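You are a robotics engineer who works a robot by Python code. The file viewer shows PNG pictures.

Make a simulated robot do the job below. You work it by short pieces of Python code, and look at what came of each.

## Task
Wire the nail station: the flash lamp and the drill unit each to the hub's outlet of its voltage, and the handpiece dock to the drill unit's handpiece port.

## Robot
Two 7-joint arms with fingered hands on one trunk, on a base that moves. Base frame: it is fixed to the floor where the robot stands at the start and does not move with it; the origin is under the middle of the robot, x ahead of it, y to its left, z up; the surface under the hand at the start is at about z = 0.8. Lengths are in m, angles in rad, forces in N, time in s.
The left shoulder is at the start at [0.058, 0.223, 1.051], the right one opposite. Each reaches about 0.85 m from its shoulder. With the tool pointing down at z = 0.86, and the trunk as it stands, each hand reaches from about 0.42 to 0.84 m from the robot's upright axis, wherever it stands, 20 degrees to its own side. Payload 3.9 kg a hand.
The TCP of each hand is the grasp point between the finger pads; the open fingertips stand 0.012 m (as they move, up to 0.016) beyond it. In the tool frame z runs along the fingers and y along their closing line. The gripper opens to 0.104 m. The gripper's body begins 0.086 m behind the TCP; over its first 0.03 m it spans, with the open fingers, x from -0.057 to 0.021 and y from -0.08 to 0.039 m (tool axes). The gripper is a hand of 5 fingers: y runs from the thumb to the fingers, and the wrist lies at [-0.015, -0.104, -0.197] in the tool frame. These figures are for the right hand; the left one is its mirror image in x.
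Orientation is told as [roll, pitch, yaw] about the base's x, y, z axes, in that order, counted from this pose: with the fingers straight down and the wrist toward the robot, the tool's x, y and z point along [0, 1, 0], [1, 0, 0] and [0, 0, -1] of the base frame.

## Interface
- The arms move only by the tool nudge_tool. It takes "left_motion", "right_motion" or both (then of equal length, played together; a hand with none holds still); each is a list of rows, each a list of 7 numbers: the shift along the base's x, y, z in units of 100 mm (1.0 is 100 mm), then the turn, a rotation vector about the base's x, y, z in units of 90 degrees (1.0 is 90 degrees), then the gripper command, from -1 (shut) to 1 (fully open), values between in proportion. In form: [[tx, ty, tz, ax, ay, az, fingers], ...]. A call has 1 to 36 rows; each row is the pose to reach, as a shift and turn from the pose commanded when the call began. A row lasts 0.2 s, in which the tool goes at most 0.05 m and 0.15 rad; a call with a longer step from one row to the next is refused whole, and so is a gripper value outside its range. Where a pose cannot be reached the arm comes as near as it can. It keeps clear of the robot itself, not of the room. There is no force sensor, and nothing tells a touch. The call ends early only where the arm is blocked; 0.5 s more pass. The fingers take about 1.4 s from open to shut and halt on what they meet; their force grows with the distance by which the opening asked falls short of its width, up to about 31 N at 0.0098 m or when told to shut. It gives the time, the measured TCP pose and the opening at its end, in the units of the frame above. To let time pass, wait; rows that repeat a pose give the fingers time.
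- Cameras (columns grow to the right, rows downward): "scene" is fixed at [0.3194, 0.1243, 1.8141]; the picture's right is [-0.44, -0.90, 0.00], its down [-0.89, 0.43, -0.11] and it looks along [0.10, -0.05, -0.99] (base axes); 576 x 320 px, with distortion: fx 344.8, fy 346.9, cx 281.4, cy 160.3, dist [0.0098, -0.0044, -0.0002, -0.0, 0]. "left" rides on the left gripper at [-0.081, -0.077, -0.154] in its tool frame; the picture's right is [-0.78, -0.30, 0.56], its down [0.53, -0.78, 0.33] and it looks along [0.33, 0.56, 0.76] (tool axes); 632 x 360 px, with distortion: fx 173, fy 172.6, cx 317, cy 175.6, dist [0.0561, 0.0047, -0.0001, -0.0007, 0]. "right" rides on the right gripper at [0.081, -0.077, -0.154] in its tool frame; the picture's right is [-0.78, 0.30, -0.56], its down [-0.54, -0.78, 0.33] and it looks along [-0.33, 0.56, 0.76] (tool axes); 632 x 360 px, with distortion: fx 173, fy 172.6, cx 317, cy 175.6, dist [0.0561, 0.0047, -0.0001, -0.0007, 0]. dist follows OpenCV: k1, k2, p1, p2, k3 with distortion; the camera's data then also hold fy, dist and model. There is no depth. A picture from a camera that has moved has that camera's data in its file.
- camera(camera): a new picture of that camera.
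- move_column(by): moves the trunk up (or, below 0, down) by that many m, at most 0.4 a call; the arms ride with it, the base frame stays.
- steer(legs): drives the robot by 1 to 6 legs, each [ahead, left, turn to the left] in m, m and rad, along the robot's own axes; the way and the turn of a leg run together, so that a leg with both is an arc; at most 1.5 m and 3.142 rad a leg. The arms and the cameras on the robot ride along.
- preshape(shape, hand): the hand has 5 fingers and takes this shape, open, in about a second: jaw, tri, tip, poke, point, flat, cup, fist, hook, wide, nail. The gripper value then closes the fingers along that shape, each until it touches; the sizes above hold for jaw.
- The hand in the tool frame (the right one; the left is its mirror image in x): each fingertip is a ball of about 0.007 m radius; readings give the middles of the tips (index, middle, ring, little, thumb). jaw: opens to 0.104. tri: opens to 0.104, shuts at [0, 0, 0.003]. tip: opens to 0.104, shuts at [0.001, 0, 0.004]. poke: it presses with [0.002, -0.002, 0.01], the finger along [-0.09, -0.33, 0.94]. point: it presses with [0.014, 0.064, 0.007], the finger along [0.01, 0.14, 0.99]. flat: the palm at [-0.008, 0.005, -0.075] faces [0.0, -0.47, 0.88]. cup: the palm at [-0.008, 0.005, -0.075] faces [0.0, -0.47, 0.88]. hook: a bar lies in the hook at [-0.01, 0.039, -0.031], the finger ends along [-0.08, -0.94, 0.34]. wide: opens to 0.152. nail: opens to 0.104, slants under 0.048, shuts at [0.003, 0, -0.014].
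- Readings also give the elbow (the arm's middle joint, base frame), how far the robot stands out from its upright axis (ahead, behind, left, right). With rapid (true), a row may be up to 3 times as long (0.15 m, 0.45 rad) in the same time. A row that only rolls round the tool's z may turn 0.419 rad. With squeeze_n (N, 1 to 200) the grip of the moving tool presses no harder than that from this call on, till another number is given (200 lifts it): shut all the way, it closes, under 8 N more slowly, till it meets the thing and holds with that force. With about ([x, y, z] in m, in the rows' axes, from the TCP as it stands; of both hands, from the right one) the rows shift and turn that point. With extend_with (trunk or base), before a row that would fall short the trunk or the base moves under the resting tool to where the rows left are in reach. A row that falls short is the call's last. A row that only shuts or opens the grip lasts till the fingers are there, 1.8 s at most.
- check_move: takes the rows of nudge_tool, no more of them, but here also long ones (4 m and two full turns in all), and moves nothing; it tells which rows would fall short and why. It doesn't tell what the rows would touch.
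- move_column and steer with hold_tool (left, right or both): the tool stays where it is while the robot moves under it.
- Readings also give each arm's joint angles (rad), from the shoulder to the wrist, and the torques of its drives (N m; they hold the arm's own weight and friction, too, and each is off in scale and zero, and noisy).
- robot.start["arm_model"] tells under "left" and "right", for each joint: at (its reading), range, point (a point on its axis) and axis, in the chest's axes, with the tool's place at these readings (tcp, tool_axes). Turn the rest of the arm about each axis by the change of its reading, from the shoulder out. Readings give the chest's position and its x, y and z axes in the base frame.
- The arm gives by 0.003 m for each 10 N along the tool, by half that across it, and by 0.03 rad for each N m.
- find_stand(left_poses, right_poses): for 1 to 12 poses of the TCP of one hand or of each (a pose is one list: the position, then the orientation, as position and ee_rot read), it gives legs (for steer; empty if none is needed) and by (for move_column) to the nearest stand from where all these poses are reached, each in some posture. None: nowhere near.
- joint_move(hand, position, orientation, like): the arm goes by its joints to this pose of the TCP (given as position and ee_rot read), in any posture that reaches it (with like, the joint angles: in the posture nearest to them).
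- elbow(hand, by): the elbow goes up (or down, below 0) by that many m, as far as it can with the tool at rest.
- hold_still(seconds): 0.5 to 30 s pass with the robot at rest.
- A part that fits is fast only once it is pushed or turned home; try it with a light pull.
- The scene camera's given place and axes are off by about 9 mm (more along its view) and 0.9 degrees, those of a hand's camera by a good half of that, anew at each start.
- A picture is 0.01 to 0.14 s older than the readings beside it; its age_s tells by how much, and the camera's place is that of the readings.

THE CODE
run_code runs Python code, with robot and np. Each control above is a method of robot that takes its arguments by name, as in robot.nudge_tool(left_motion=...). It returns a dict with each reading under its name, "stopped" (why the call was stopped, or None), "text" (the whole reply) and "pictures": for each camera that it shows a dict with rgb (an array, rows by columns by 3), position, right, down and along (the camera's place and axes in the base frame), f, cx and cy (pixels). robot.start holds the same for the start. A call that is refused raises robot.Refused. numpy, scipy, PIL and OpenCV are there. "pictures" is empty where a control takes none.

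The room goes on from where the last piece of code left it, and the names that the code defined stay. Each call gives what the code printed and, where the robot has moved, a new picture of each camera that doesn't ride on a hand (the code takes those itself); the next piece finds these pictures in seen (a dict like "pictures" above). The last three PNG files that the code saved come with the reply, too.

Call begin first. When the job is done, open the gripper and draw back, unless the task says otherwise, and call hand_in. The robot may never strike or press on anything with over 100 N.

Request:
begin()

```text
The code runs in /workdir/runs/start0.
t: 0.0
left_position: [0.4075, 0.3227, 1.0924]
left_ee_rot: [-0.001, 0.002, -0.001]
left_grip_width: 0.1038
left_shape: jaw
left_fingertips: [[-0.0053, 0.0587, 0.0026], [0.0111, 0.0589, 0.0041], [0.0282, 0.0604, 0.0], [0.0433, 0.0565, -0.0192], [-0.0005, -0.0598, 0.0013]]
left_joint angles: [1.714, 1.122, -0.592, 2.053, 1.48, -2.011, 0.771]
left_joint torques: [12.1, -0.51, 4.77, -0.82, -0.61, 0.71, 0.02]
left_elbow: [0.2109, 0.5122, 1.0623]
right_position: [0.4177, -0.1204, 1.1028]
right_ee_rot: [0.001, 0.001, -0.001]
right_grip_width: 0.1035
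right_shape: jaw
right_fingertips: [[0.0058, 0.0589, 0.0029], [-0.0108, 0.0584, 0.0039], [-0.0281, 0.0585, 0.0003], [-0.0435, 0.0572, -0.0188], [0.0001, -0.0597, 0.0021]]
right_joint angles: [2.36, 0.707, -1.389, 2.026, 1.627, -1.728, 1.321]
right_joint torques: [9.74, -2.06, 5.45, -3.18, -0.78, 0.4, 0.25]
right_elbow: [0.2696, -0.4204, 1.2079]
trunk travel left (down, up): [-0.175, 0.216]
robot x, y, heading: [0.0009, -0.0006, 0.001]
stands out: [0.496, 0.424, 0.593, 0.488]
chest position: [0.0192, 0.0006, 1.0566]
chest axes: [[0.9858, -0.0001, -0.1678], [0.0, 1.0, -0.0008], [0.1678, 0.0008, 0.9858]]
at 0 s; pictures: scene
```

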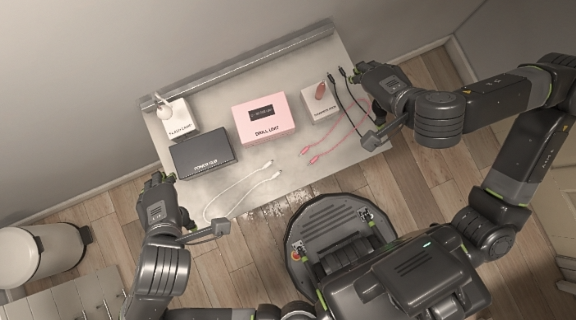

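```python
import cv2, json
from PIL import Image
print(robot.start.keys())
print(json.dumps(robot.start['arm_model'],default=lambda o:np.array(o).tolist()))
def save(p,name,s=2,crop=None):
    im=p['rgb']
    if crop: im=im[crop[1]:crop[3],crop[0]:crop[2]]
    im=cv2.resize(np.ascontiguousarray(im),None,fx=s,fy=s,interpolation=cv2.INTER_CUBIC)
    Image.fromarray(im).save(name)
P={}
for c in ['scene','left','right']:
    r=robot.camera(camera=c)
    P[c]=r['pictures'][c]
    print({k:v for k,v in P[c].items() if k!='rgb'})
save(P['scene'],'s.png',5,(120,10,420,240))
save(P['left'],'l.png',2)
save(P['right'],'r.png',2)
```

```text
dict_keys(['stopped', 'text', 't', 'left_position', 'left_ee_rot', 'left_grip_width', 'left_shape', 'left_fingertips', 'left_joint angles', 'left_joint torques', 'left_elbow', 'right_position', 'right_ee_rot', 'right_grip_width', 'right_shape', 'right_fingertips', 'right_joint angles', 'right_joint torques', 'right_elbow', 'trunk travel left (down, up)', 'robot x, y, heading', 'stands out', 'chest position', 'chest axes', 'pictures', 'arm_model'])
{"left": {"at": [1.71461, 1.12242, -0.59097, 2.05198, 1.48056, -2.01027, 0.77178], "range": [[-1.15192, 2.96706], [-0.40143, 2.56563], [-2.56563, 2.56563], [0.03491, 2.51327], [-2.86234, 2.86234], [-2.00713, 2.00713], [-3.00197, 3.00197]], "point": [[0.0386, 0.1527, 0.0006], [0.0386, 0.2222, 0.0006], [0.0807, 0.3108, 0.0069], [0.1866, 0.5126, 0.0393], [0.2108, 0.4652, 0.1225], [0.2387, 0.3352, 0.2795], [0.2787, 0.3353, 0.2417]], "axis": [[0.0001, -1.0, -0.0008], [-0.1445, -0.0008, 0.9895], [-0.4288, -0.9012, -0.0634], [0.821, -0.3595, -0.4435], [-0.1356, 0.6318, -0.7632], [-0.4784, -0.7163, -0.508], [-0.7275, -0.0008, 0.6861]], "slides": [false, false, false, false, false, false, false], "tcp": [0.3748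, 0.3204, 0.1026], "tool_axes": [[-0.0002, 1.0, 0.0009], [0.9858, 0.0001, 0.168], [0.168, 0.0009, -0.9858]]}, "right": {"at": [2.35934, 0.70686, -1.38946, 2.0258, 1.62682, -1.72735, 1.32174], "range": [[-1.15192, 2.96706], [-0.40143, 2.56563], [-2.56563, 2.56563], [0.03491, 2.51327], [-2.86234, 2.86234], [-2.00713, 2.00713], [-3.00197, 3.00197]], "point": [[0.0386, -0.1544, 0.0003], [0.0386, -0.2239, 0.0003], [0.0913, -0.2878, 0.0533], [0.2205, -0.4219, 0.1886], [0.2381, -0.3344, 0.231], [0.2491, -0.1376, 0.2896], [0.2891, -0.1375, 0.2519]], "axis": [[0.0001, -1.0, -0.0008], [0.7101, 0.0007, -0.7041], [0.5354, -0.6499, 0.5394], [-0.781, -0.1378, 0.6092], [0.0535, 0.957, 0.2851], [0.6651, -0.2471, 0.7047], [0.7274, 0.0007, -0.6862]], "slides": [false, false, false, false, false, false, false], "tcp": [0.3852, -0.1224, 0.1127], "tool_axes": [[-0.0001, 1.0, 0.0009], [0.9858, -0.0001, 0.168], [0.168, 0.0009, -0.9858]]}}
{'position': array([0.3194, 0.1243, 1.8141]), 'right': array([-0.4375, -0.8992,  0.    ]), 'down': array([-0.8934,  0.4346, -0.114 ]), 'along': array([ 0.1025, -0.0499, -0.9935]), 'f': 344.8, 'cx': 281.4, 'cy': 160.3, 'fy': 346.9, 'dist': array([ 0.0098, -0.0044, -0.0002, -0.    ,  0.    ]), 'model': 'radial', 'age_s': 0.04}
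{'position': array([0.3305, 0.241 , 1.248 ]), 'right': array([-0.2977, -0.7763, -0.5556]), 'down': array([-0.7765,  0.5355, -0.3322]), 'along': array([ 0.5554,  0.3326, -0.7622]), 'f': 173.0, 'cx': 317.0, 'cy': 175.6, 'fy': 172.6, 'dist': array([ 0.0561,  0.0047, -0.0001, -0.0007,  0.    ]), 'model': 'radial', 'age_s': 0.026}
{'position': array([ 0.3436, -0.04  ,  1.2558]), 'right': array([ 0.2949, -0.7763,  0.557 ]), 'down': array([-0.7776, -0.5338, -0.3323]), 'along': array([ 0.5554, -0.3352, -0.7611]), 'f': 173.0, 'cx': 317.0, 'cy': 175.6, 'fy': 172.6, 'dist': array([ 0.0561,  0.0047, -0.0001, -0.0007,  0.    ]), 'model': 'radial', 'age_s': 0.044}
at 0 s; pictures: s.png, l.png, r.png
```

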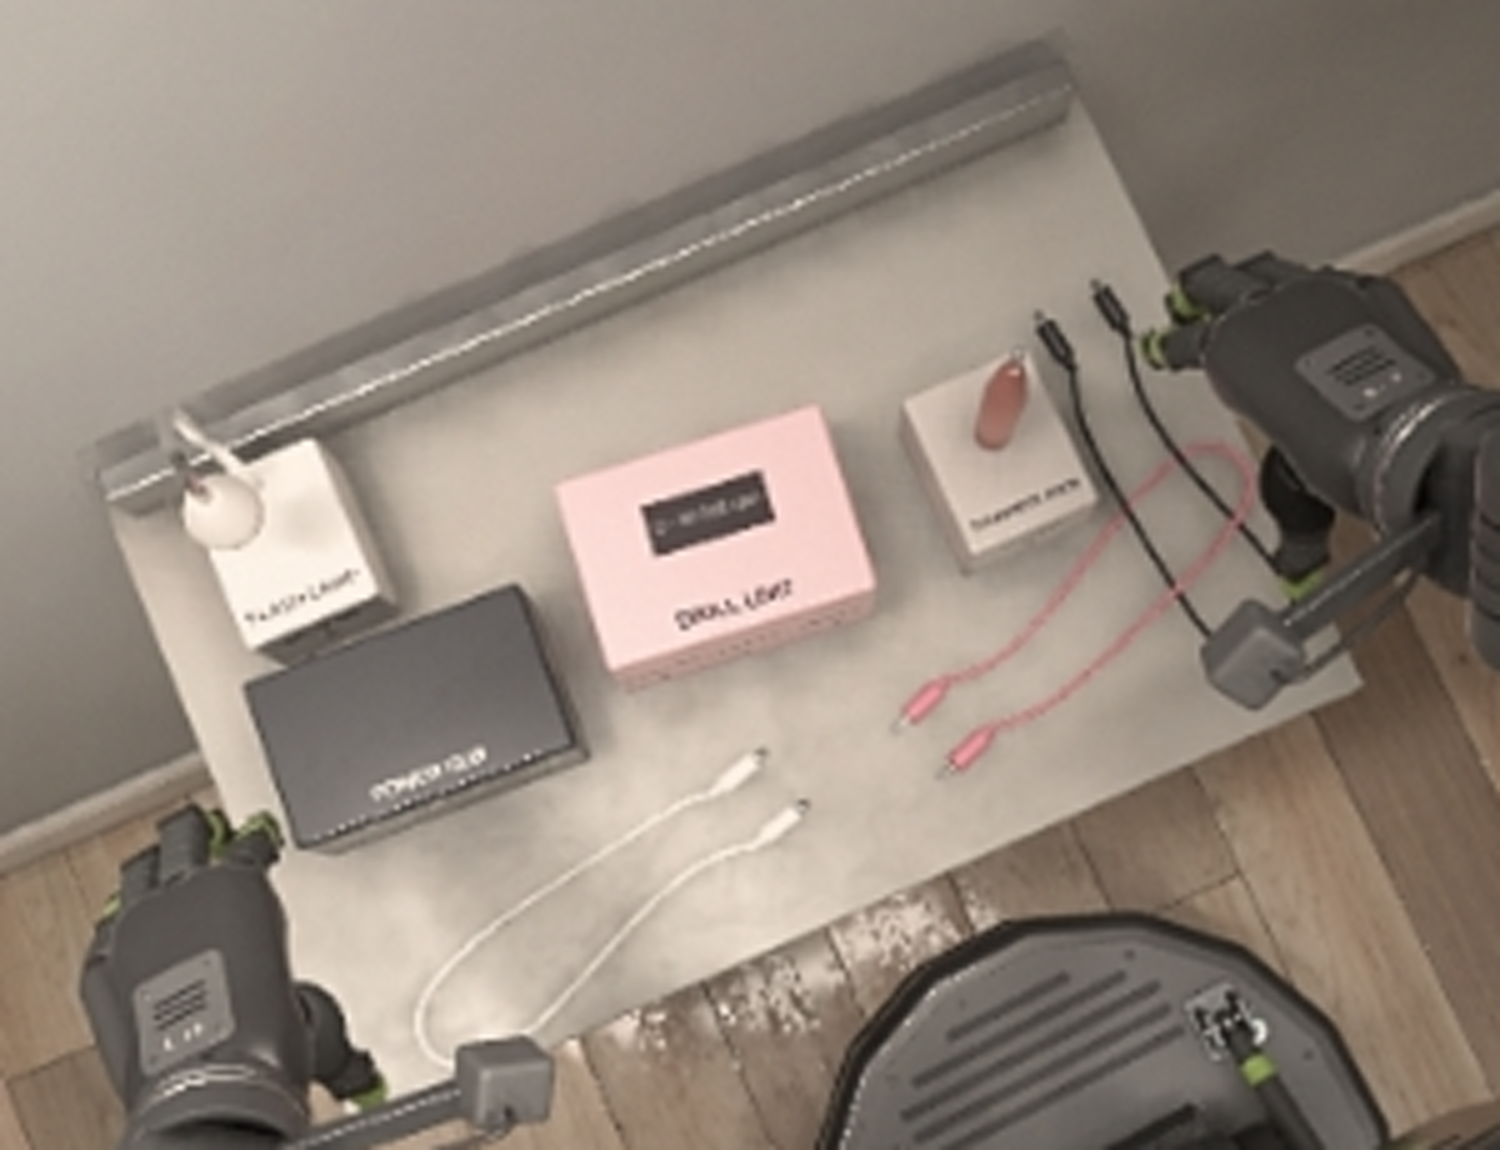

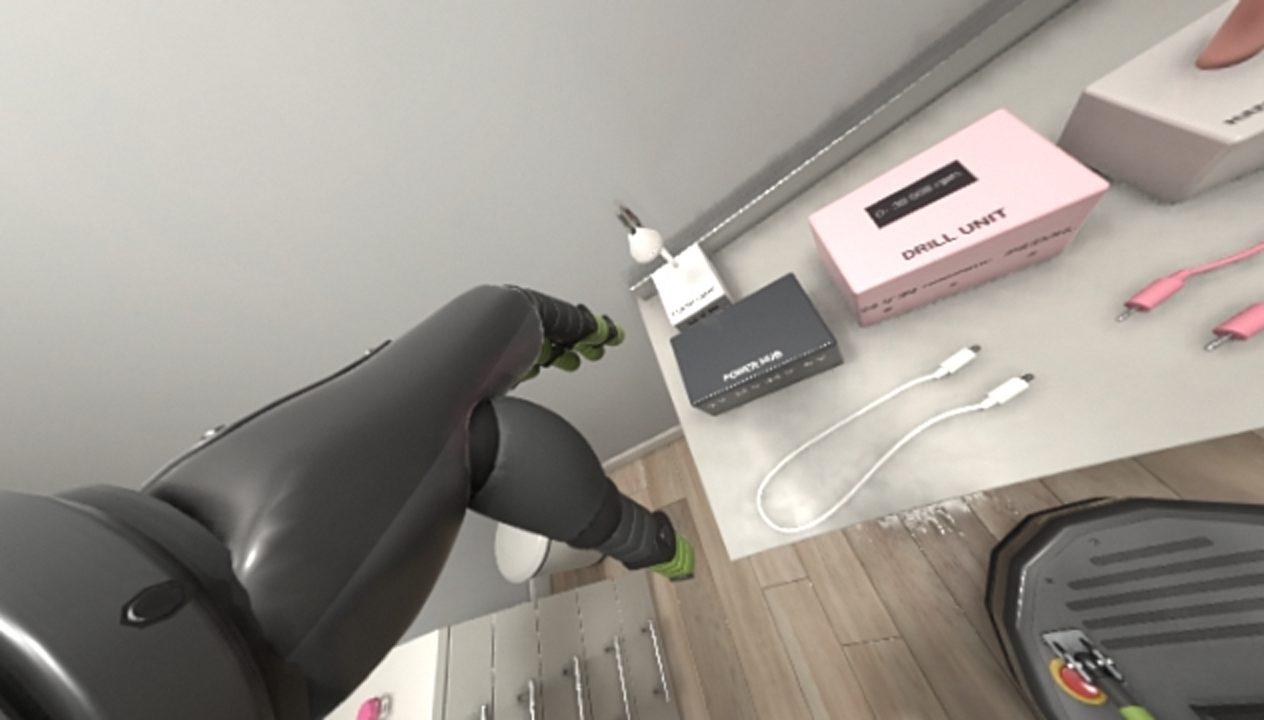

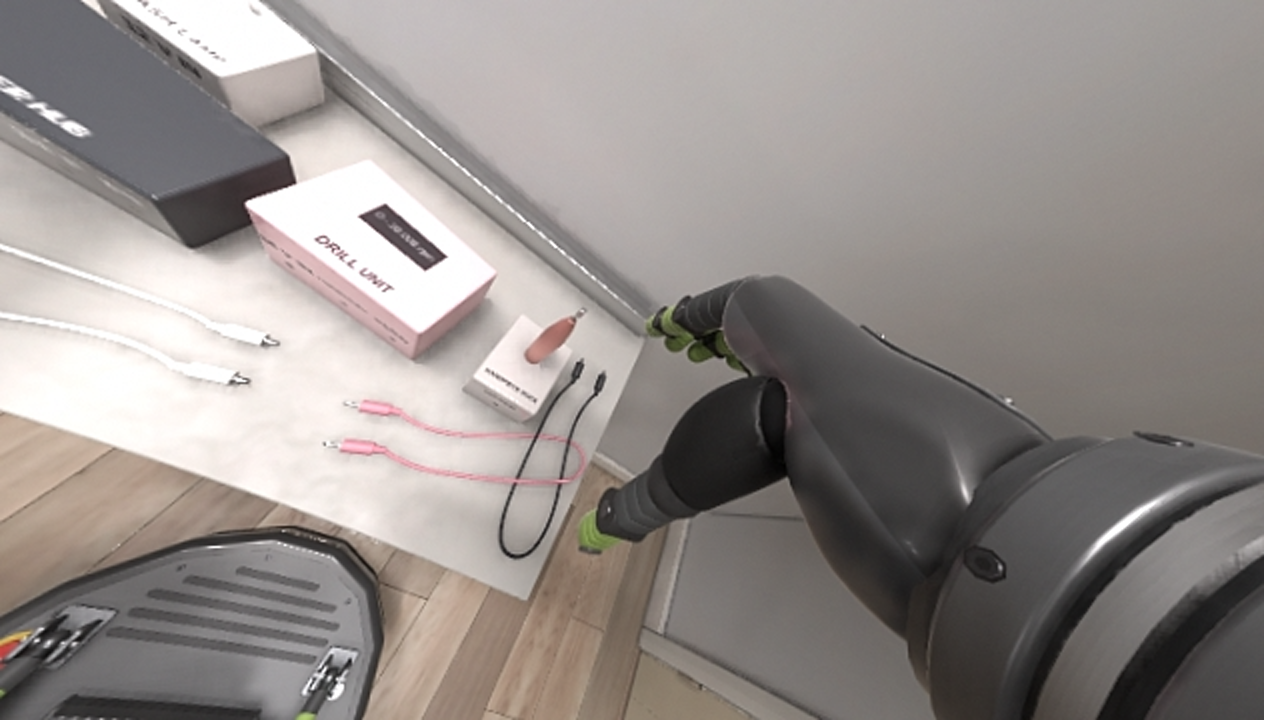

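```python
from scipy.spatial.transform import Rotation as Rot
np.set_printoptions(precision=4,suppress=True,linewidth=160)
def Kof(p): return np.array([[p['f'],0,p['cx']],[0,p['fy'],p['cy']],[0,0,1.]])
def Rc(p): return np.array([p['right'],p['down'],p['along']]).T
def ray(p,uv):
    n=cv2.undistortPointsIter(np.array([[uv]],float),Kof(p),np.array(p['dist'],float),None,None,(3,100,1e-9))[0,0]
    d=Rc(p)@np.array([n[0],n[1],1]); return np.array(p['position']),d/np.linalg.norm(d)
def onz(p,uv,z):
    o,d=ray(p,uv); return o+d*(z-o[2])/d[2]
def proj(p,X):
    X=np.atleast_2d(X).astype(float)
    c=(X-p['position'])@Rc(p)
    return cv2.projectPoints(c,np.zeros(3),np.zeros(3),Kof(p),np.array(p['dist'],float))[0][:,0]
def tri(obs):
    A=np.zeros((3,3));b=np.zeros(3)
    rs=[ray(p,uv) for p,uv in obs]
    for o,d in rs:
        M=np.eye(3)-np.outer(d,d);A+=M;b+=M@o
    X=np.linalg.solve(A,b)
    return X,np.array([np.linalg.norm(np.cross(X-o,d)) for o,d in rs])
S=lambda u,v:(120+(u+.5)/5-.5,10+(v+.5)/5-.5)
H=lambda u,v:((u+.5)/2-.5,(v+.5)/2-.5)
s,l,r=P['scene'],P['left'],P['right']
print('drill FL top',tri([(s,S(612,670)),(l,H(854,293)),(r,H(246,205))]))
print('drill FR top',tri([(s,S(876,585)),(l,H(1109,185)),(r,H(417,333))]))
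print('drill BR top',tri([(s,S(818,406)),(l,H(1003,110)),(r,H(495,272))]))
print('drill BL top',tri([(s,S(556,486)),(l,H(809,217)),(r,H(369,160))]))
print('drill FL bot',tri([(s,S(630,693)),(l,H(862,326))]))
print('drill FR bot',tri([(l,H(1066,248)),(r,H(414,359))]))
print('hub FR top',tri([(s,S(577,742)),(l,H(836,341)),(r,H(157,198))]))
print('hub BR top',tri([(s,S(516,584)),(l,H(793,274)),(r,H(289,154))]))
print('hub FL top',tri([(s,S(301,848)),(l,H(692,404))]))
print('hub BL top',tri([(s,S(245,686)),(l,H(670,340))]))
print('lamp FR top',tri([(s,S(378,592)),(l,H(726,294)),(r,H(221,77))]))
print('lamp FL top',tri([(s,S(252,650)),(l,H(675,325))]))
print('lamp BR top',tri([(s,S(312,438)),(l,H(698,243)),(r,H(317,52))]))
print('white tip1',tri([(s,S(764,752)),(l,H(978,348)),(r,H(277,343))]))
print('white tip2',tri([(s,S(807,803)),(l,H(1031,378)),(r,H(247,381))]))
print('pink tip1',tri([(s,S(896,729)),(l,H(1119,319)),(r,H(345,404))]))
print('pink tip2',tri([(s,S(939,775)),(l,H(1207,348)),(r,H(325,443))]))
print('black tip1',tri([(s,S(1038,313)),(r,H(582,359))]))
print('black tip2',tri([(s,S(1095,281)),(r,H(603,371))]))
print('dock FL',tri([(s,S(972,555)),(l,H(1228,143)),(r,H(472,380))]))
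print('dock FR',tri([(s,S(1098,497)),(r,H(533,412))]))
print('table FR',tri([(s,S(1360,685)),(r,H(527,599))]))
print('table FL', onz(l,H(731,560),0.8))
```

```text
drill FL top (array([0.5012, 0.1583, 0.8993]), array([0.0046, 0.0056, 0.0056]))
drill FR top (array([0.4757, 0.0111, 0.9032]), array([0.0056, 0.0061, 0.0047]))
drill BR top (array([ 0.5791, -0.006 ,  0.9023]), array([0.0035, 0.0059, 0.0046]))
drill BL top (array([0.6048, 0.141 , 0.9018]), array([0.0028, 0.0052, 0.0055]))
drill FL bot (array([0.5056, 0.1544, 0.7896]), array([0.0011, 0.0011]))
drill FR bot (array([0.4743, 0.0124, 0.8269]), array([0.0058, 0.0058]))
hub FR top (array([0.4764, 0.1933, 0.8852]), array([0.0052, 0.0079, 0.0075]))
hub BR top (array([0.5704, 0.1846, 0.882 ]), array([0.003 , 0.0078, 0.008 ]))
hub FL top (array([0.4882, 0.351 , 0.8834]), array([0.0048, 0.0048]))
hub BL top (array([0.5849, 0.3446, 0.8752]), array([0.0047, 0.0047]))
lamp FR top (array([0.6022, 0.2551, 0.877 ]), array([0.0031, 0.0073, 0.0082]))
lamp FL top (array([0.603 , 0.3321, 0.8716]), array([0.0029, 0.0029]))
lamp BR top (array([0.6977, 0.2504, 0.8786]), array([0.0025, 0.0045, 0.0063]))
white tip1 (array([0.4327, 0.1026, 0.8208]), array([0.0052, 0.0085, 0.0072]))
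white tip2 (array([0.395 , 0.0943, 0.8213]), array([0.0065, 0.0093, 0.0077]))
pink tip1 (array([0.4102, 0.029 , 0.8192]), array([0.0068, 0.0076, 0.0061]))
pink tip2 (array([0.3742, 0.019 , 0.8209]), array([0.0076, 0.0089, 0.0065]))
black tip1 (array([ 0.5995, -0.1615,  0.8159]), array([0.0033, 0.0033]))
black tip2 (array([ 0.6042, -0.2022,  0.8105]), array([0.0041, 0.0041]))
dock FL (array([ 0.4729, -0.0499,  0.8732]), array([0.0043, 0.0041, 0.0031]))
dock FR (array([ 0.469 , -0.1194,  0.8952]), array([0.0055, 0.0055]))
table FR (array([ 0.3139, -0.2613,  0.7244]), array([0.0055, 0.0055]))
table FL [0.3372 0.4173 0.8   ]
at 0 s; pictures: none, as the robot has not moved
```

```python
R0=np.array([[0,1,0],[1,0,0],[0,0,-1.]]).T
def RofE(e): return Rot.from_euler('xyz',e).as_matrix()@R0
def EofR(R): return Rot.from_matrix(R@R0.T).as_euler('xyz')
ST=dict(robot.start)
G={'left':1.0,'right':1.0}
def upd(r):
    global ST
    for k,v in r.items():
        if k!='pictures': ST[k]=v
    if r.get('stopped'): print('STOPPED:',r['stopped'])
    return r
def pose(h): return np.array(ST[h+'_position'],float),RofE(ST[h+'_ee_rot'])
def mkrows(h,wps,g=None,step=0.03,astep=0.12):
    p0,Ra=pose(h); rows=[]; pp,Rp=p0,Ra; gp=G[h]
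    for w in wps:
        p=np.array(w[0],float); R=w[1] if w[1] is not None else Rp
        gg=w[2] if len(w)>2 else (gp if g is None else g)
        rv=Rot.from_matrix(R@Rp.T).as_rotvec()
        n=int(max(1,np.ceil(np.linalg.norm(p-pp)/step),np.ceil(np.linalg.norm(rv)/astep)))
        for i in range(1,n+1):
            t=i/n; Ri=Rot.from_rotvec(rv*t).as_matrix()@Rp
            rows.append(list((pp+(p-pp)*t-p0)*10)+list(Rot.from_matrix(Ri@Ra.T).as_rotvec()/(np.pi/2))+[gg])
        pp,Rp,gp=p,R,gg
    return [[float(x) for x in r] for r in rows]
def show(h):
    print(h,'p',np.array(ST[h+'_position']),'e',np.array(ST[h+'_ee_rot']),'w',ST[h+'_grip_width'],'q',ST[h+'_joint angles'],'elb',ST[h+'_elbow'],'t',ST['t'])
def go(h,p,R=None,g=None,step=0.03,astep=0.12,**kw):
    rows=mkrows(h,[(p,R)],g,step,astep)
    while len(rows)>36:
        r=upd(robot.nudge_tool(**{h+'_motion':rows[:36]},**kw)); G[h]=rows[35][6]
        if r.get('stopped'): show(h); return r
        rows=mkrows(h,[(p,R)],g,step,astep)
    r=upd(robot.nudge_tool(**{h+'_motion':rows},**kw)); G[h]=rows[-1][6]; show(h); return r
def chk(h,wps):
    rows=mkrows(h,wps,None,0.08,0.3)
    r=robot.check_move(**{h+'_motion':rows}); print(r['text']); return r
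def cam(c):
    r=robot.camera(camera=c); return r['pictures'][c]
def tips(h): print(h,ST[h+'_shape'],ST[h+'_grip_width'],np.array(ST[h+'_fingertips']).tolist())
for sh in ['tip','nail','tri']:
    upd(robot.preshape(shape=sh,hand='right')); G['right']=1; tips('right')
    for g in [-0.5,-0.75,-1]:
        upd(robot.nudge_tool(right_motion=[[0,0,0,0,0,0,g]])); G['right']=g; tips('right')
        if g==-0.75: save(cam('right'),sh+'.png',2)
```

```text
right tip 0.1034 [[0.0006, 0.0585, 0.003], [-0.0083, -0.004, -0.0415], [-0.0246, -0.008, -0.0495], [-0.0365, -0.0104, -0.0553], [0.0001, -0.0597, 0.0021]]
right tip 0.0251 [[0.0002, 0.0201, 0.0046], [-0.0089, -0.0033, -0.0468], [-0.0249, -0.0064, -0.0543], [-0.0357, -0.0082, -0.0615], [0.0002, -0.0211, 0.0035]]
right tip 0.0113 [[0.001, 0.011, 0.0043], [-0.0089, -0.0033, -0.0468], [-0.0259, -0.0064, -0.0565], [-0.0357, -0.0082, -0.0615], [0.0004, -0.0116, 0.0035]]
right tip 0.0001 [[0.0017, 0.0041, 0.0043], [-0.0088, -0.0038, -0.0488], [-0.025, -0.0068, -0.057], [-0.0367, -0.0076, -0.0636], [-0.001, -0.0052, 0.0029]]
right nail 0.096 [[-0.0005, 0.0506, 0.0052], [-0.0088, -0.0044, -0.0473], [-0.025, -0.0068, -0.057], [-0.0359, -0.0084, -0.0628], [0.0002, -0.0552, 0.0031]]
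right nail 0.0242 [[0.0032, 0.018, -0.0139], [-0.0093, -0.0039, -0.0479], [-0.0253, -0.0069, -0.0564], [-0.0358, -0.0084, -0.0613], [0.0026, -0.0202, -0.015]]
right nail 0.0127 [[0.0031, 0.0128, -0.0141], [-0.0093, -0.0039, -0.0479], [-0.0253, -0.0069, -0.0564], [-0.0366, -0.0081, -0.0618], [0.0029, -0.0137, -0.0155]]
right nail 0.0 [[0.005, 0.0029, -0.0139], [-0.0093, -0.0043, -0.0503], [-0.025, -0.0071, -0.0577], [-0.036, -0.0079, -0.0637], [0.0019, -0.0057, -0.016]]
right tri 0.0951 [[0.0077, 0.0548, 0.0041], [-0.0085, 0.0517, 0.0048], [-0.0254, -0.0069, -0.0561], [-0.0363, -0.0077, -0.0625], [0.0005, -0.0548, 0.0032]]
right tri 0.0263 [[0.0081, 0.0188, 0.0036], [-0.0099, 0.0205, 0.004], [-0.0251, -0.0065, -0.0545], [-0.0362, -0.0077, -0.0619], [0.0004, -0.0205, 0.0031]]
right tri 0.0122 [[0.0091, 0.0113, 0.0043], [-0.009, 0.0117, 0.0033], [-0.0249, -0.0069, -0.0561], [-0.0364, -0.0083, -0.0616], [-0.0004, -0.0119, 0.0017]]
right tri 0.0 [[0.0113, 0.0008, 0.0033], [-0.0091, 0.0011, 0.0031], [-0.0247, -0.0074, -0.0579], [-0.0357, -0.0076, -0.0637], [0.0013, -0.0015, 0.0022]]
at 17 s; pictures: scene, tip.png, nail.png, tri.png
```

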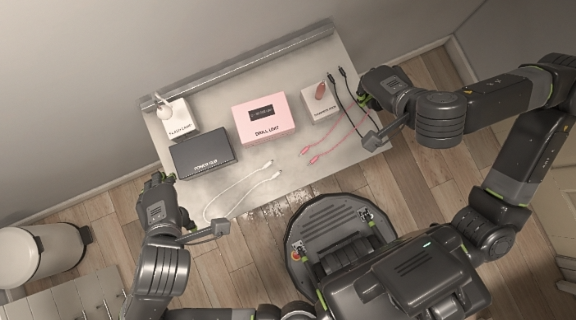

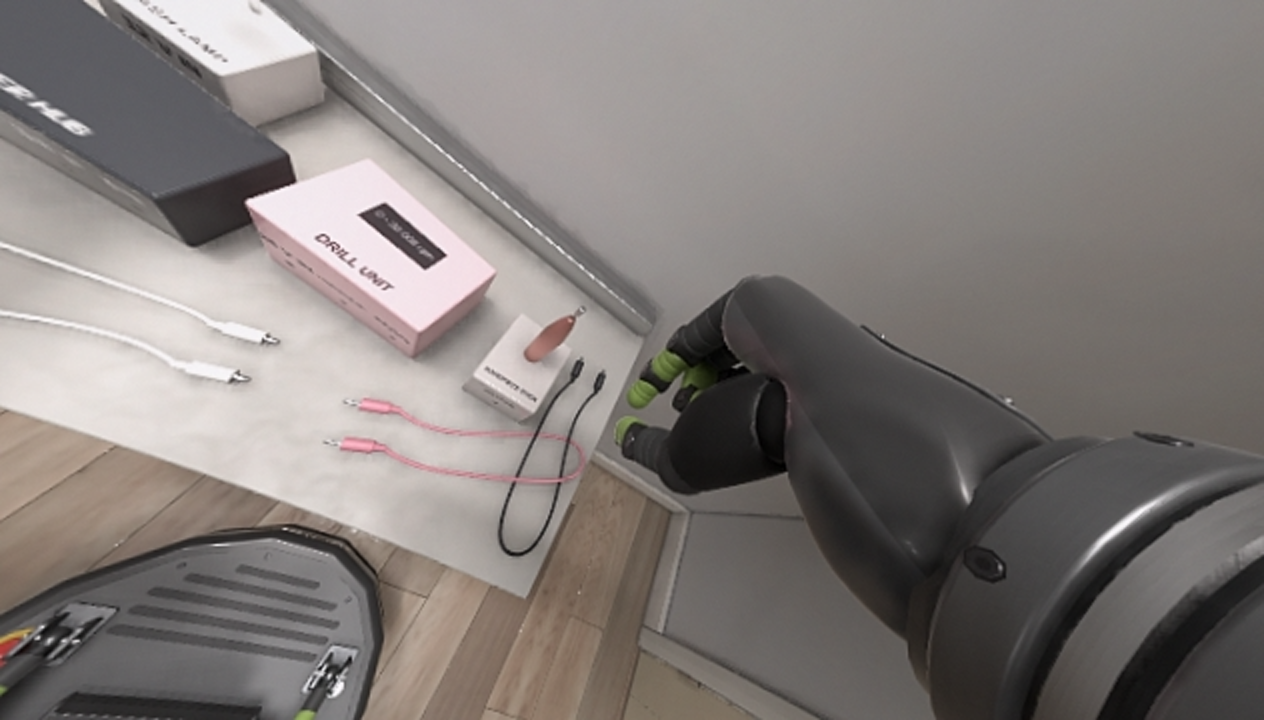

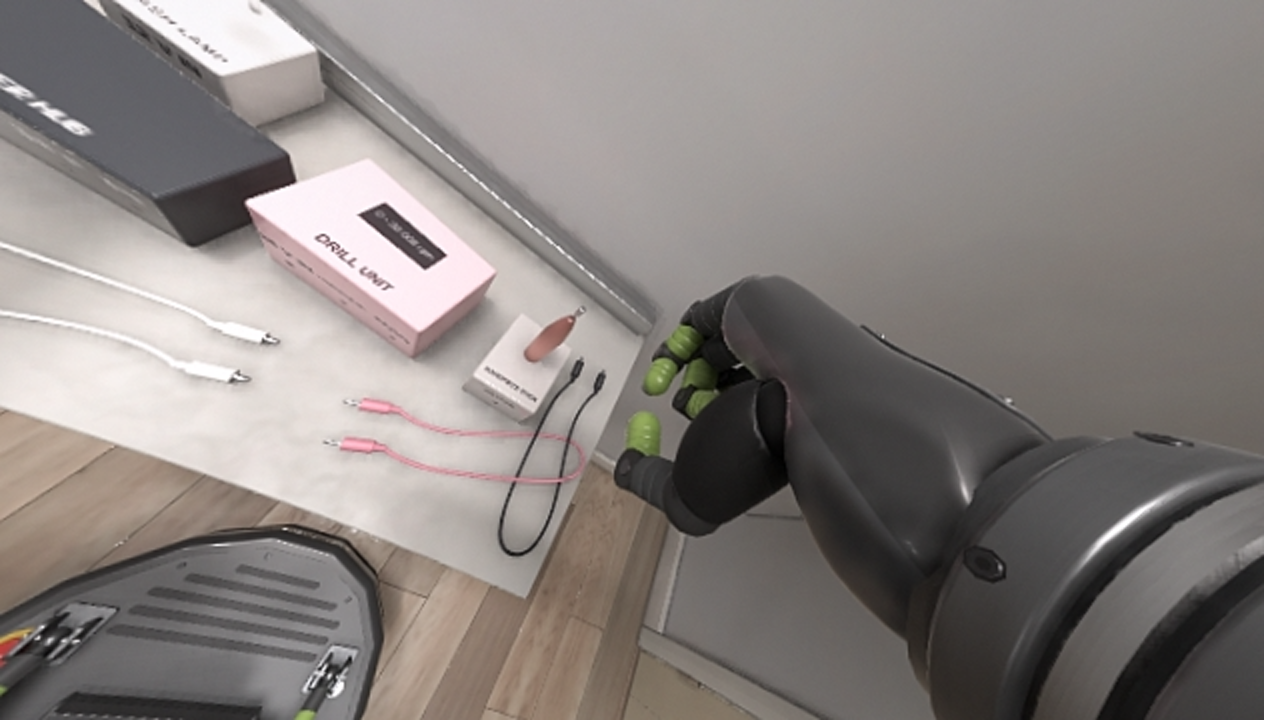

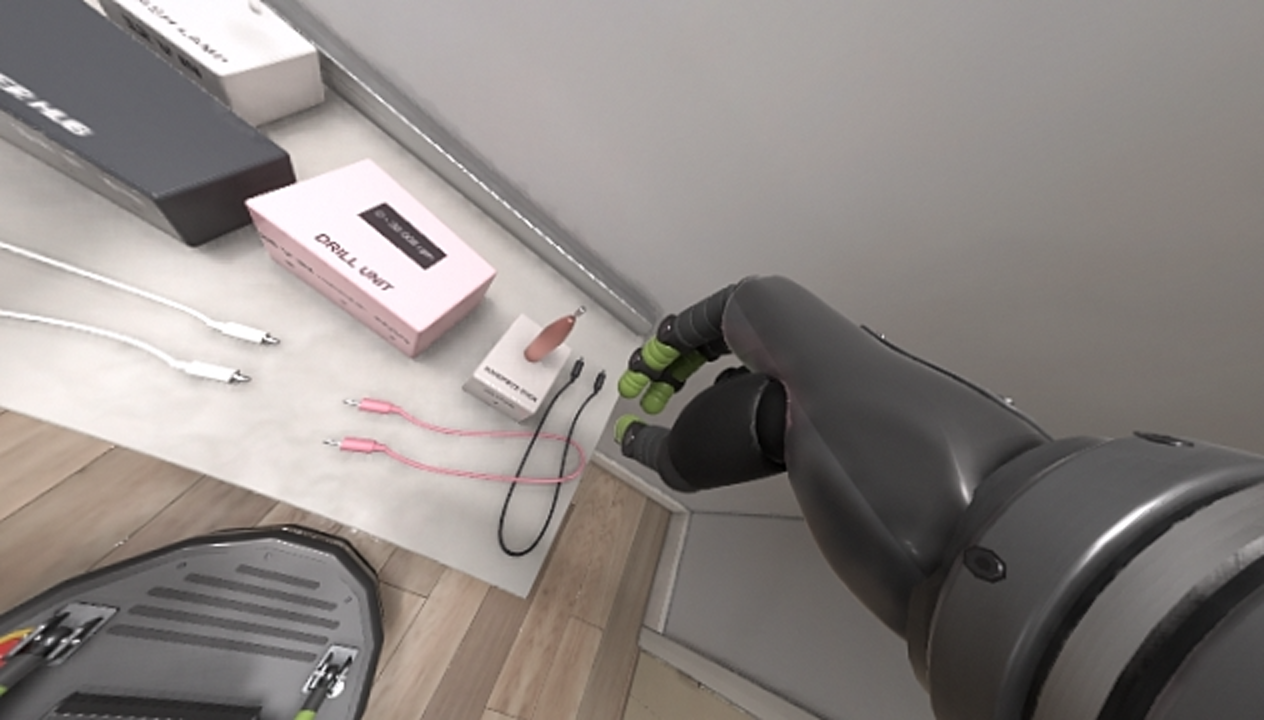

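```python
upd(robot.preshape(shape='tri',hand='left')); G['left']=1
upd(robot.nudge_tool(left_motion=[[0,0,0,0,0,0,-0.8]])); G['left']=-0.8
r=upd(robot.steer(legs=[[-0.12,0,0]])); print(r['text'])
d=np.pi/180
chk('right',[([0.42,-0.06,0.96],RofE([0,-55*d,0]))])
chk('left',[([0.42,0.36,0.96],RofE([0,-55*d,0]))])
```

```text
t: 24.4
left_position: [0.2834, 0.3213, 1.0955]
left_ee_rot: [-0.003, 0.001, -0.001]
left_grip_width: 0.0111
left_shape: tri
left_fingertips: [[-0.0078, 0.0115, 0.0045], [0.0091, 0.0116, 0.0042], [0.025, -0.007, -0.055], [0.0363, -0.0079, -0.0605], [0.0005, -0.0125, 0.0032]]
left_joint angles: [1.721, 1.119, -0.59, 2.053, 1.485, -2.016, 0.777]
left_joint torques: [11.48, -1.11, 3.8, -1.07, -0.69, 0.84, 0.04]
left_elbow: [0.0884, 0.5154, 1.0658]
right_position: [0.2968, -0.1204, 1.1051]
right_ee_rot: [-0.001, -0.001, -0.001]
right_grip_width: 0.0
right_shape: tri
right_fingertips: [[0.0088, 0.0015, 0.0045], [-0.0097, -0.0003, 0.0015], [-0.0245, -0.0046, -0.065], [-0.0368, -0.0053, -0.0688], [-0.0003, 0.0012, 0.001]]
right_joint angles: [2.363, 0.709, -1.386, 2.028, 1.632, -1.731, 1.321]
right_joint torques: [8.83, -2.21, 4.92, -3.58, -0.86, 0.47, 0.21]
right_elbow: [0.1471, -0.4203, 1.2082]
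trunk travel left (down, up): [-0.175, 0.216]
robot x, y, heading: [-0.1202, -0.0004, -0.002]
stands out: [0.46, 0.424, 0.593, 0.488]
chest position: [-0.1034, 0.0007, 1.0565]
chest axes: [[0.986, -0.0001, -0.1665], [0.0, 1.0, -0.0008], [0.1665, 0.0008, 0.986]]
every row is in reach
right fingertips at the last pose, as now bent (base frame): [[0.424, -0.053, 0.958], [0.421, -0.071, 0.958], [0.364, -0.086, 0.992], [0.36, -0.098, 0.994], [0.422, -0.061, 0.96]]
every row is in reach
left fingertips at the last pose, as now bent (base frame): [[0.432, 0.352, 0.967], [0.432, 0.369, 0.967], [0.372, 0.385, 0.985], [0.367, 0.396, 0.988], [0.416, 0.36, 0.947]]
at 25 s; pictures: scene
```

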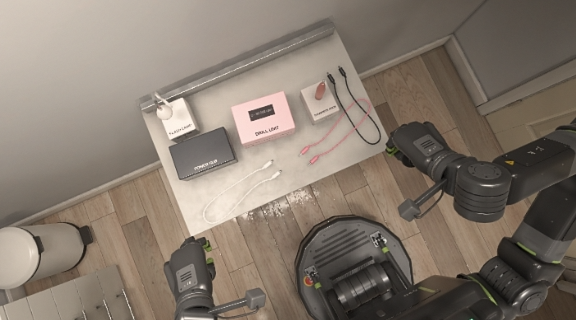

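```python
S0=seen['scene']
save(S0,'s.png',5,(120,10,420,240))
G['right']=-0.8
go('right',[0.47,-0.03,0.97],RofE([0,-50*d,0]))
go('left',[0.45,0.36,0.97],RofE([0,-50*d,0]))
V=[]
pl=cam('left');pr=cam('right');V+= [pl,pr]
save(pl,'l.png',2.5);save(pr,'r.png',2.5)
```

```text
right p [ 0.469  -0.032   0.9688] e [-0.004 -0.871  0.004] w 0.0109 q [1.95, 0.41, -1.901, 2.059, 0.124, -1.59, 1.874] elb [0.2379, -0.3364, 1.1082] t 28.6
left p [0.4485 0.3593 0.9683] e [-0.004 -0.877  0.005] w 0.011 q [0.92, 1.454, -0.833, 2.168, -0.056, -0.684, 1.538] elb [-0.0164, 0.5482, 1.0244] t 30.8
at 31 s; pictures: scene, s.png, l.png, r.png
```

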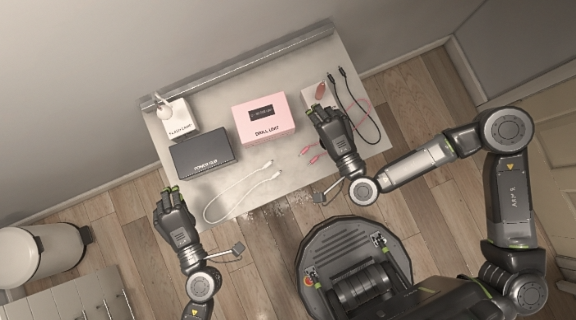

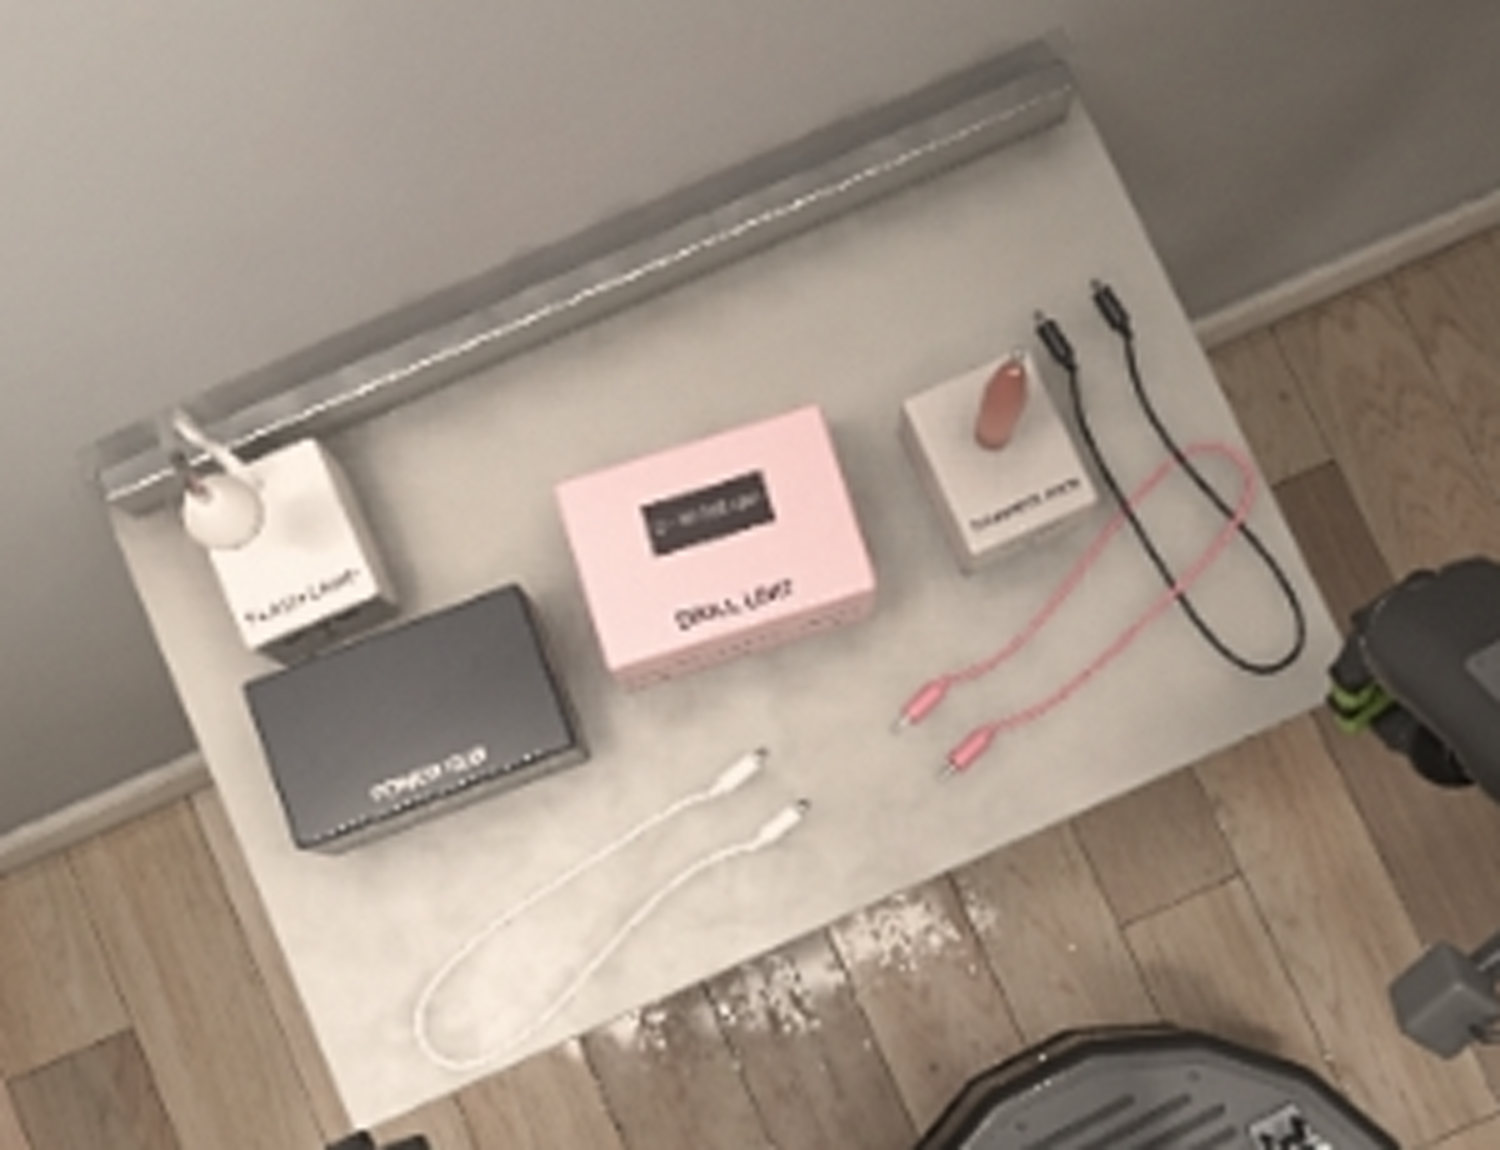

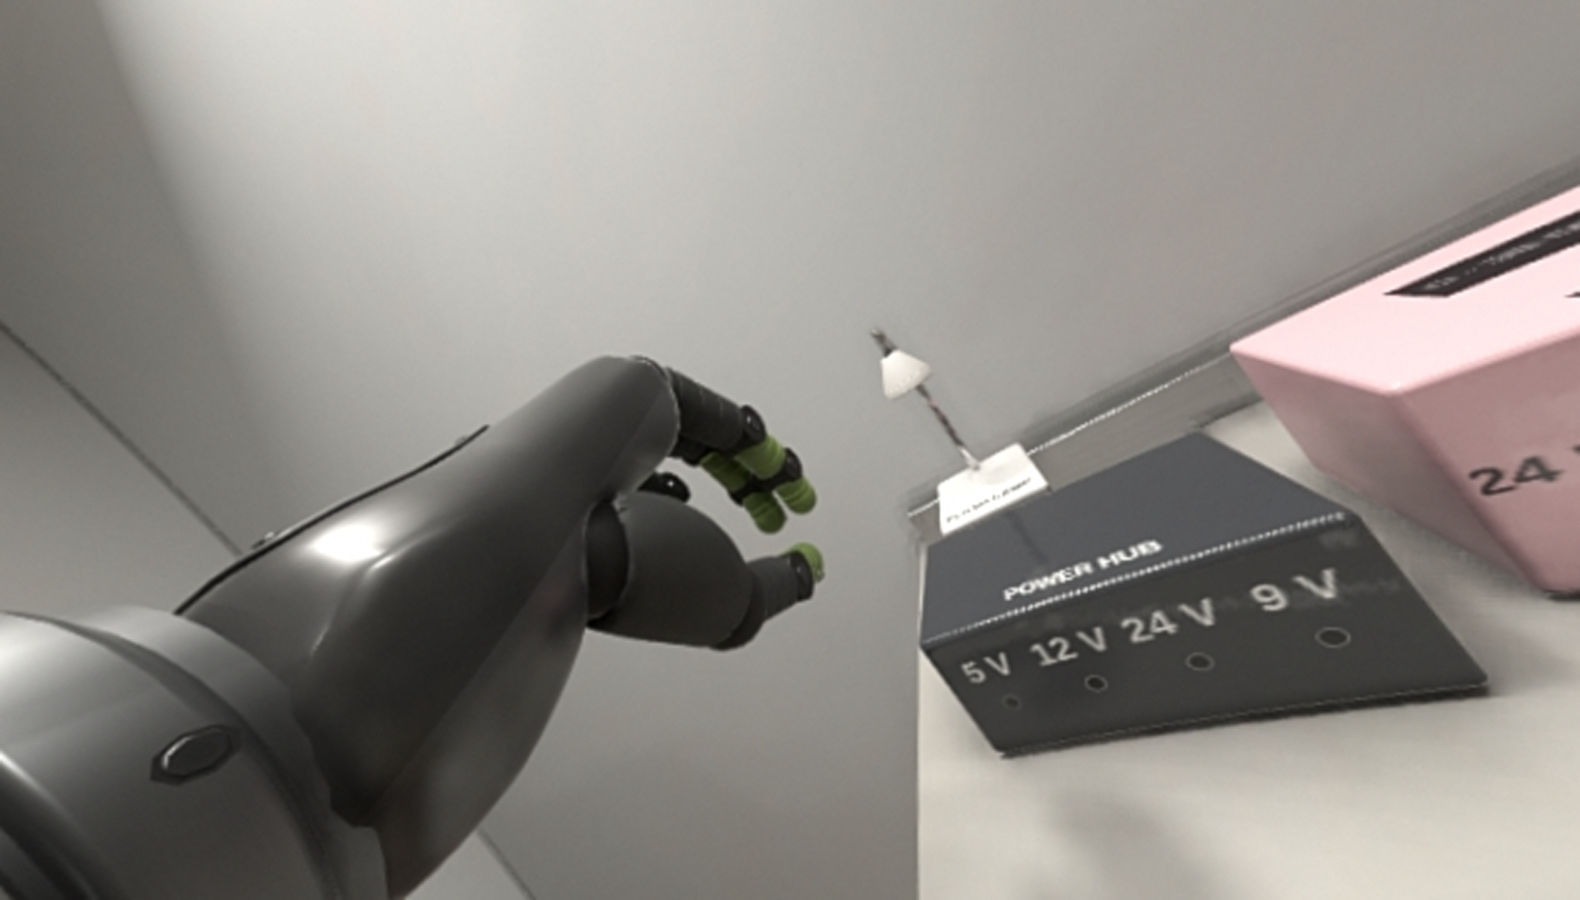

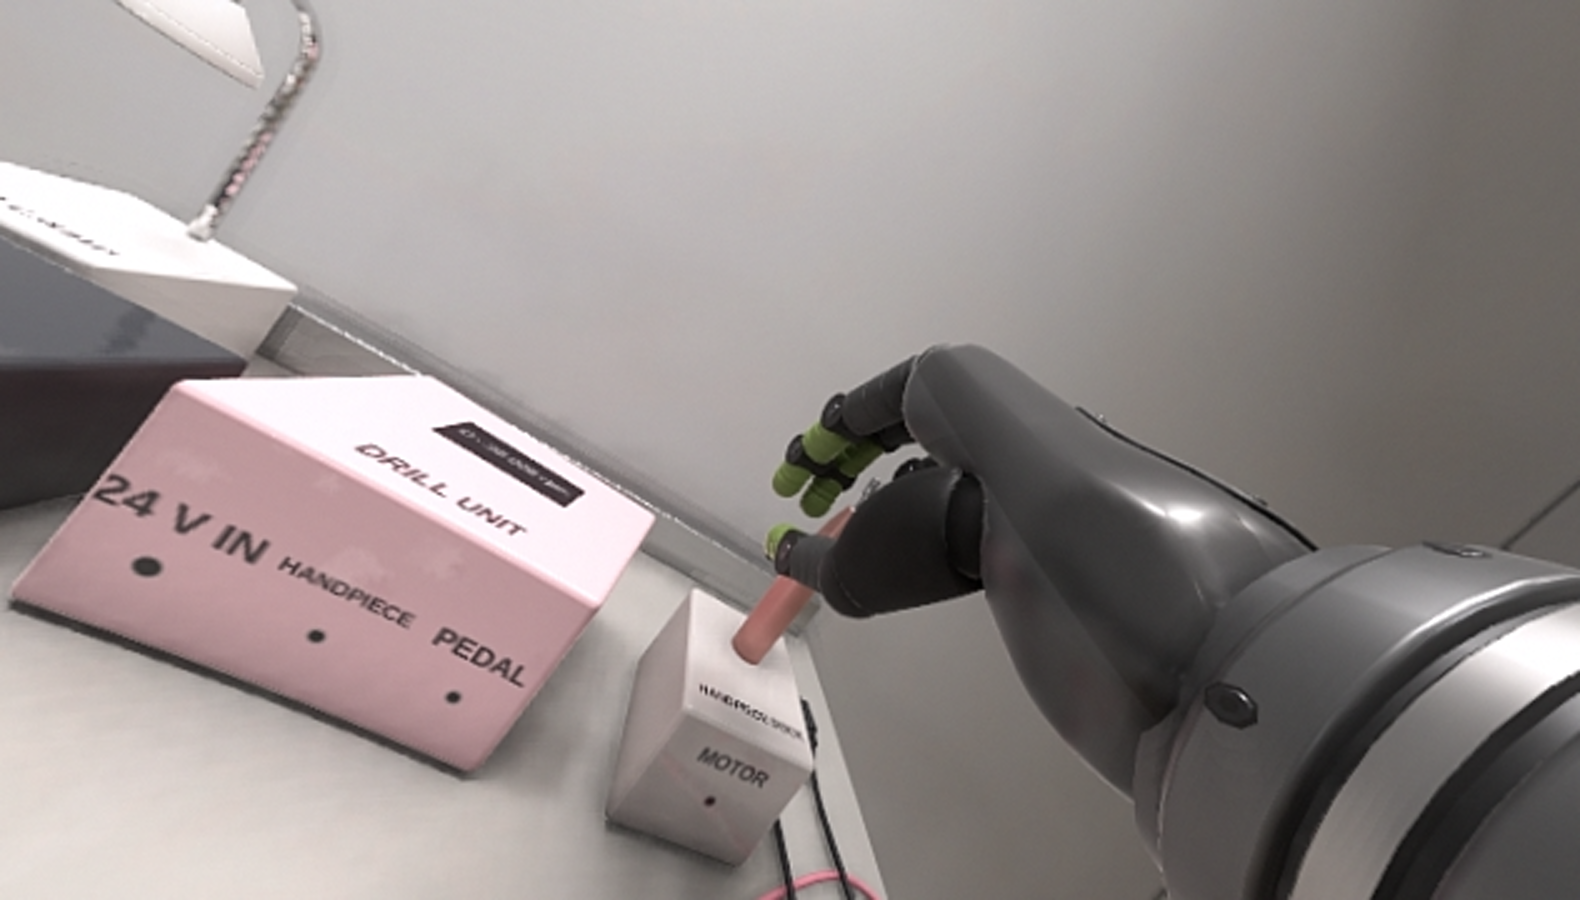

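```python
Q=lambda u,v:((u+.5)/2.5-.5,(v+.5)/2.5-.5)
l0,r0=P['left'],P['right']
print('lamp head ctr',tri([(S0,S(222,515)),(l0,H(645,245)),(pl,Q(904,374))]))
print('lamp top',tri([(S0,S(175,412)),(l0,H(620,208)),(pl,Q(877,334))]))
print('neck base',tri([(S0,S(245,478)),(l0,H(674,265)),(pl,Q(975,465)),(pr,Q(201,234))]))
print('handpiece tip',tri([(S0,S(1020,352)),(r0,H(583,311)),(pr,Q(876,480))]))
print('drill FL top',tri([(l0,H(854,293)),(r0,H(246,205)),(pl,Q(1397,392)),(pr,Q(178,385))]))
print('drill FL bot',tri([(l0,H(862,326)),(pl,Q(1552,594)),(pr,Q(10,597))]))
print('drill FR bot',tri([(r0,H(414,359)),(pr,Q(470,772))]))
print('hub FR bot',tri([(l0,H(843,360)),(r0,H(192,247)),(pl,Q(1487,687))]))
print('hub FR top',tri([(l0,H(836,341)),(r0,H(157,198)),(pl,Q(1352,514))]))
print(pl['position'],pr['position'])
```

```text
lamp head ctr (array([0.6404, 0.2956, 0.9782]), array([0.0037, 0.0033, 0.0011]))
lamp top (array([0.6792, 0.2934, 1.0142]), array([0.0088, 0.0045, 0.0052]))
neck base (array([0.6907, 0.2949, 0.8749]), array([0.0026, 0.0016, 0.0062, 0.006 ]))
handpiece tip (array([ 0.5333, -0.0919,  1.0031]), array([0.0021, 0.0025, 0.0006]))
drill FL top (array([0.5021, 0.1613, 0.8923]), array([0.0025, 0.0077, 0.0081, 0.0035]))
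drill FL bot (array([0.4981, 0.1606, 0.8076]), array([0.0025, 0.006 , 0.0047]))
drill FR bot (array([0.489 , 0.0145, 0.7965]), array([0.0021, 0.0021]))
hub FR bot (array([0.4791, 0.1987, 0.8031]), array([0.0045, 0.0118, 0.0086]))
hub FR top (array([0.4793, 0.198 , 0.8701]), array([0.0048, 0.0113, 0.0068]))
[0.2839 0.2766 1.0066] [0.3015 0.0496 1.0107]
at 31 s; pictures: none, as the robot has not moved
```

```python
def shot(h):
    r=robot.camera(camera=h); p=dict(r['pictures'][h]); p['hand']=h
    if h!='scene':
        p['tp']=np.array(r[h+'_position']) if h+'_position' in r else np.array(ST[h+'_position'])
        p['te']=np.array(r[h+'_ee_rot']) if h+'_ee_rot' in r else np.array(ST[h+'_ee_rot'])
    V.append(p); return p
V=[]
l0['hand']='left';r0['hand']='right';pl['hand']='left';pr['hand']='right'
V+=[l0,r0,pl,pr]
go('right',[0.40,0.03,1.0],RofE([0,-35*d,0])); a=shot('right')
go('left',[0.50,0.40,0.97],RofE([0,-25*d,0])); b=shot('left')
go('left',[0.64,0.40,0.93],RofE([0,-25*d,0])); c=shot('left')
save(a,'a.png',2.5);save(b,'b.png',2.5);save(c,'c.png',2.5)
print(robot.camera(camera='left').keys())
```

```text
right p [0.401  0.0302 0.9981] e [-0.003 -0.611  0.004] w 0.0109 q [2.023, 0.246, -1.656, 2.066, 0.581, -1.733, 1.775] elb [0.2464, -0.2849, 1.139] t 32.3
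left p [0.4997 0.399  0.9688] e [ 0.007 -0.431 -0.006] w 0.011 q [1.339, 1.232, -0.894, 1.765, 0.967, -0.932, 0.567] elb [0.0533, 0.5278, 1.0141] t 33.6
left p [0.6435 0.4008 0.9313] e [ 0.    -0.442  0.   ] w 0.011 q [1.457, 0.808, -0.955, 1.098, 0.97, -0.764, 0.251] elb [0.1682, 0.4477, 1.0008] t 35.0
dict_keys(['stopped', 'text', 'taken', 'pictures'])
at 35 s; pictures: scene, a.png, b.png, c.png
```

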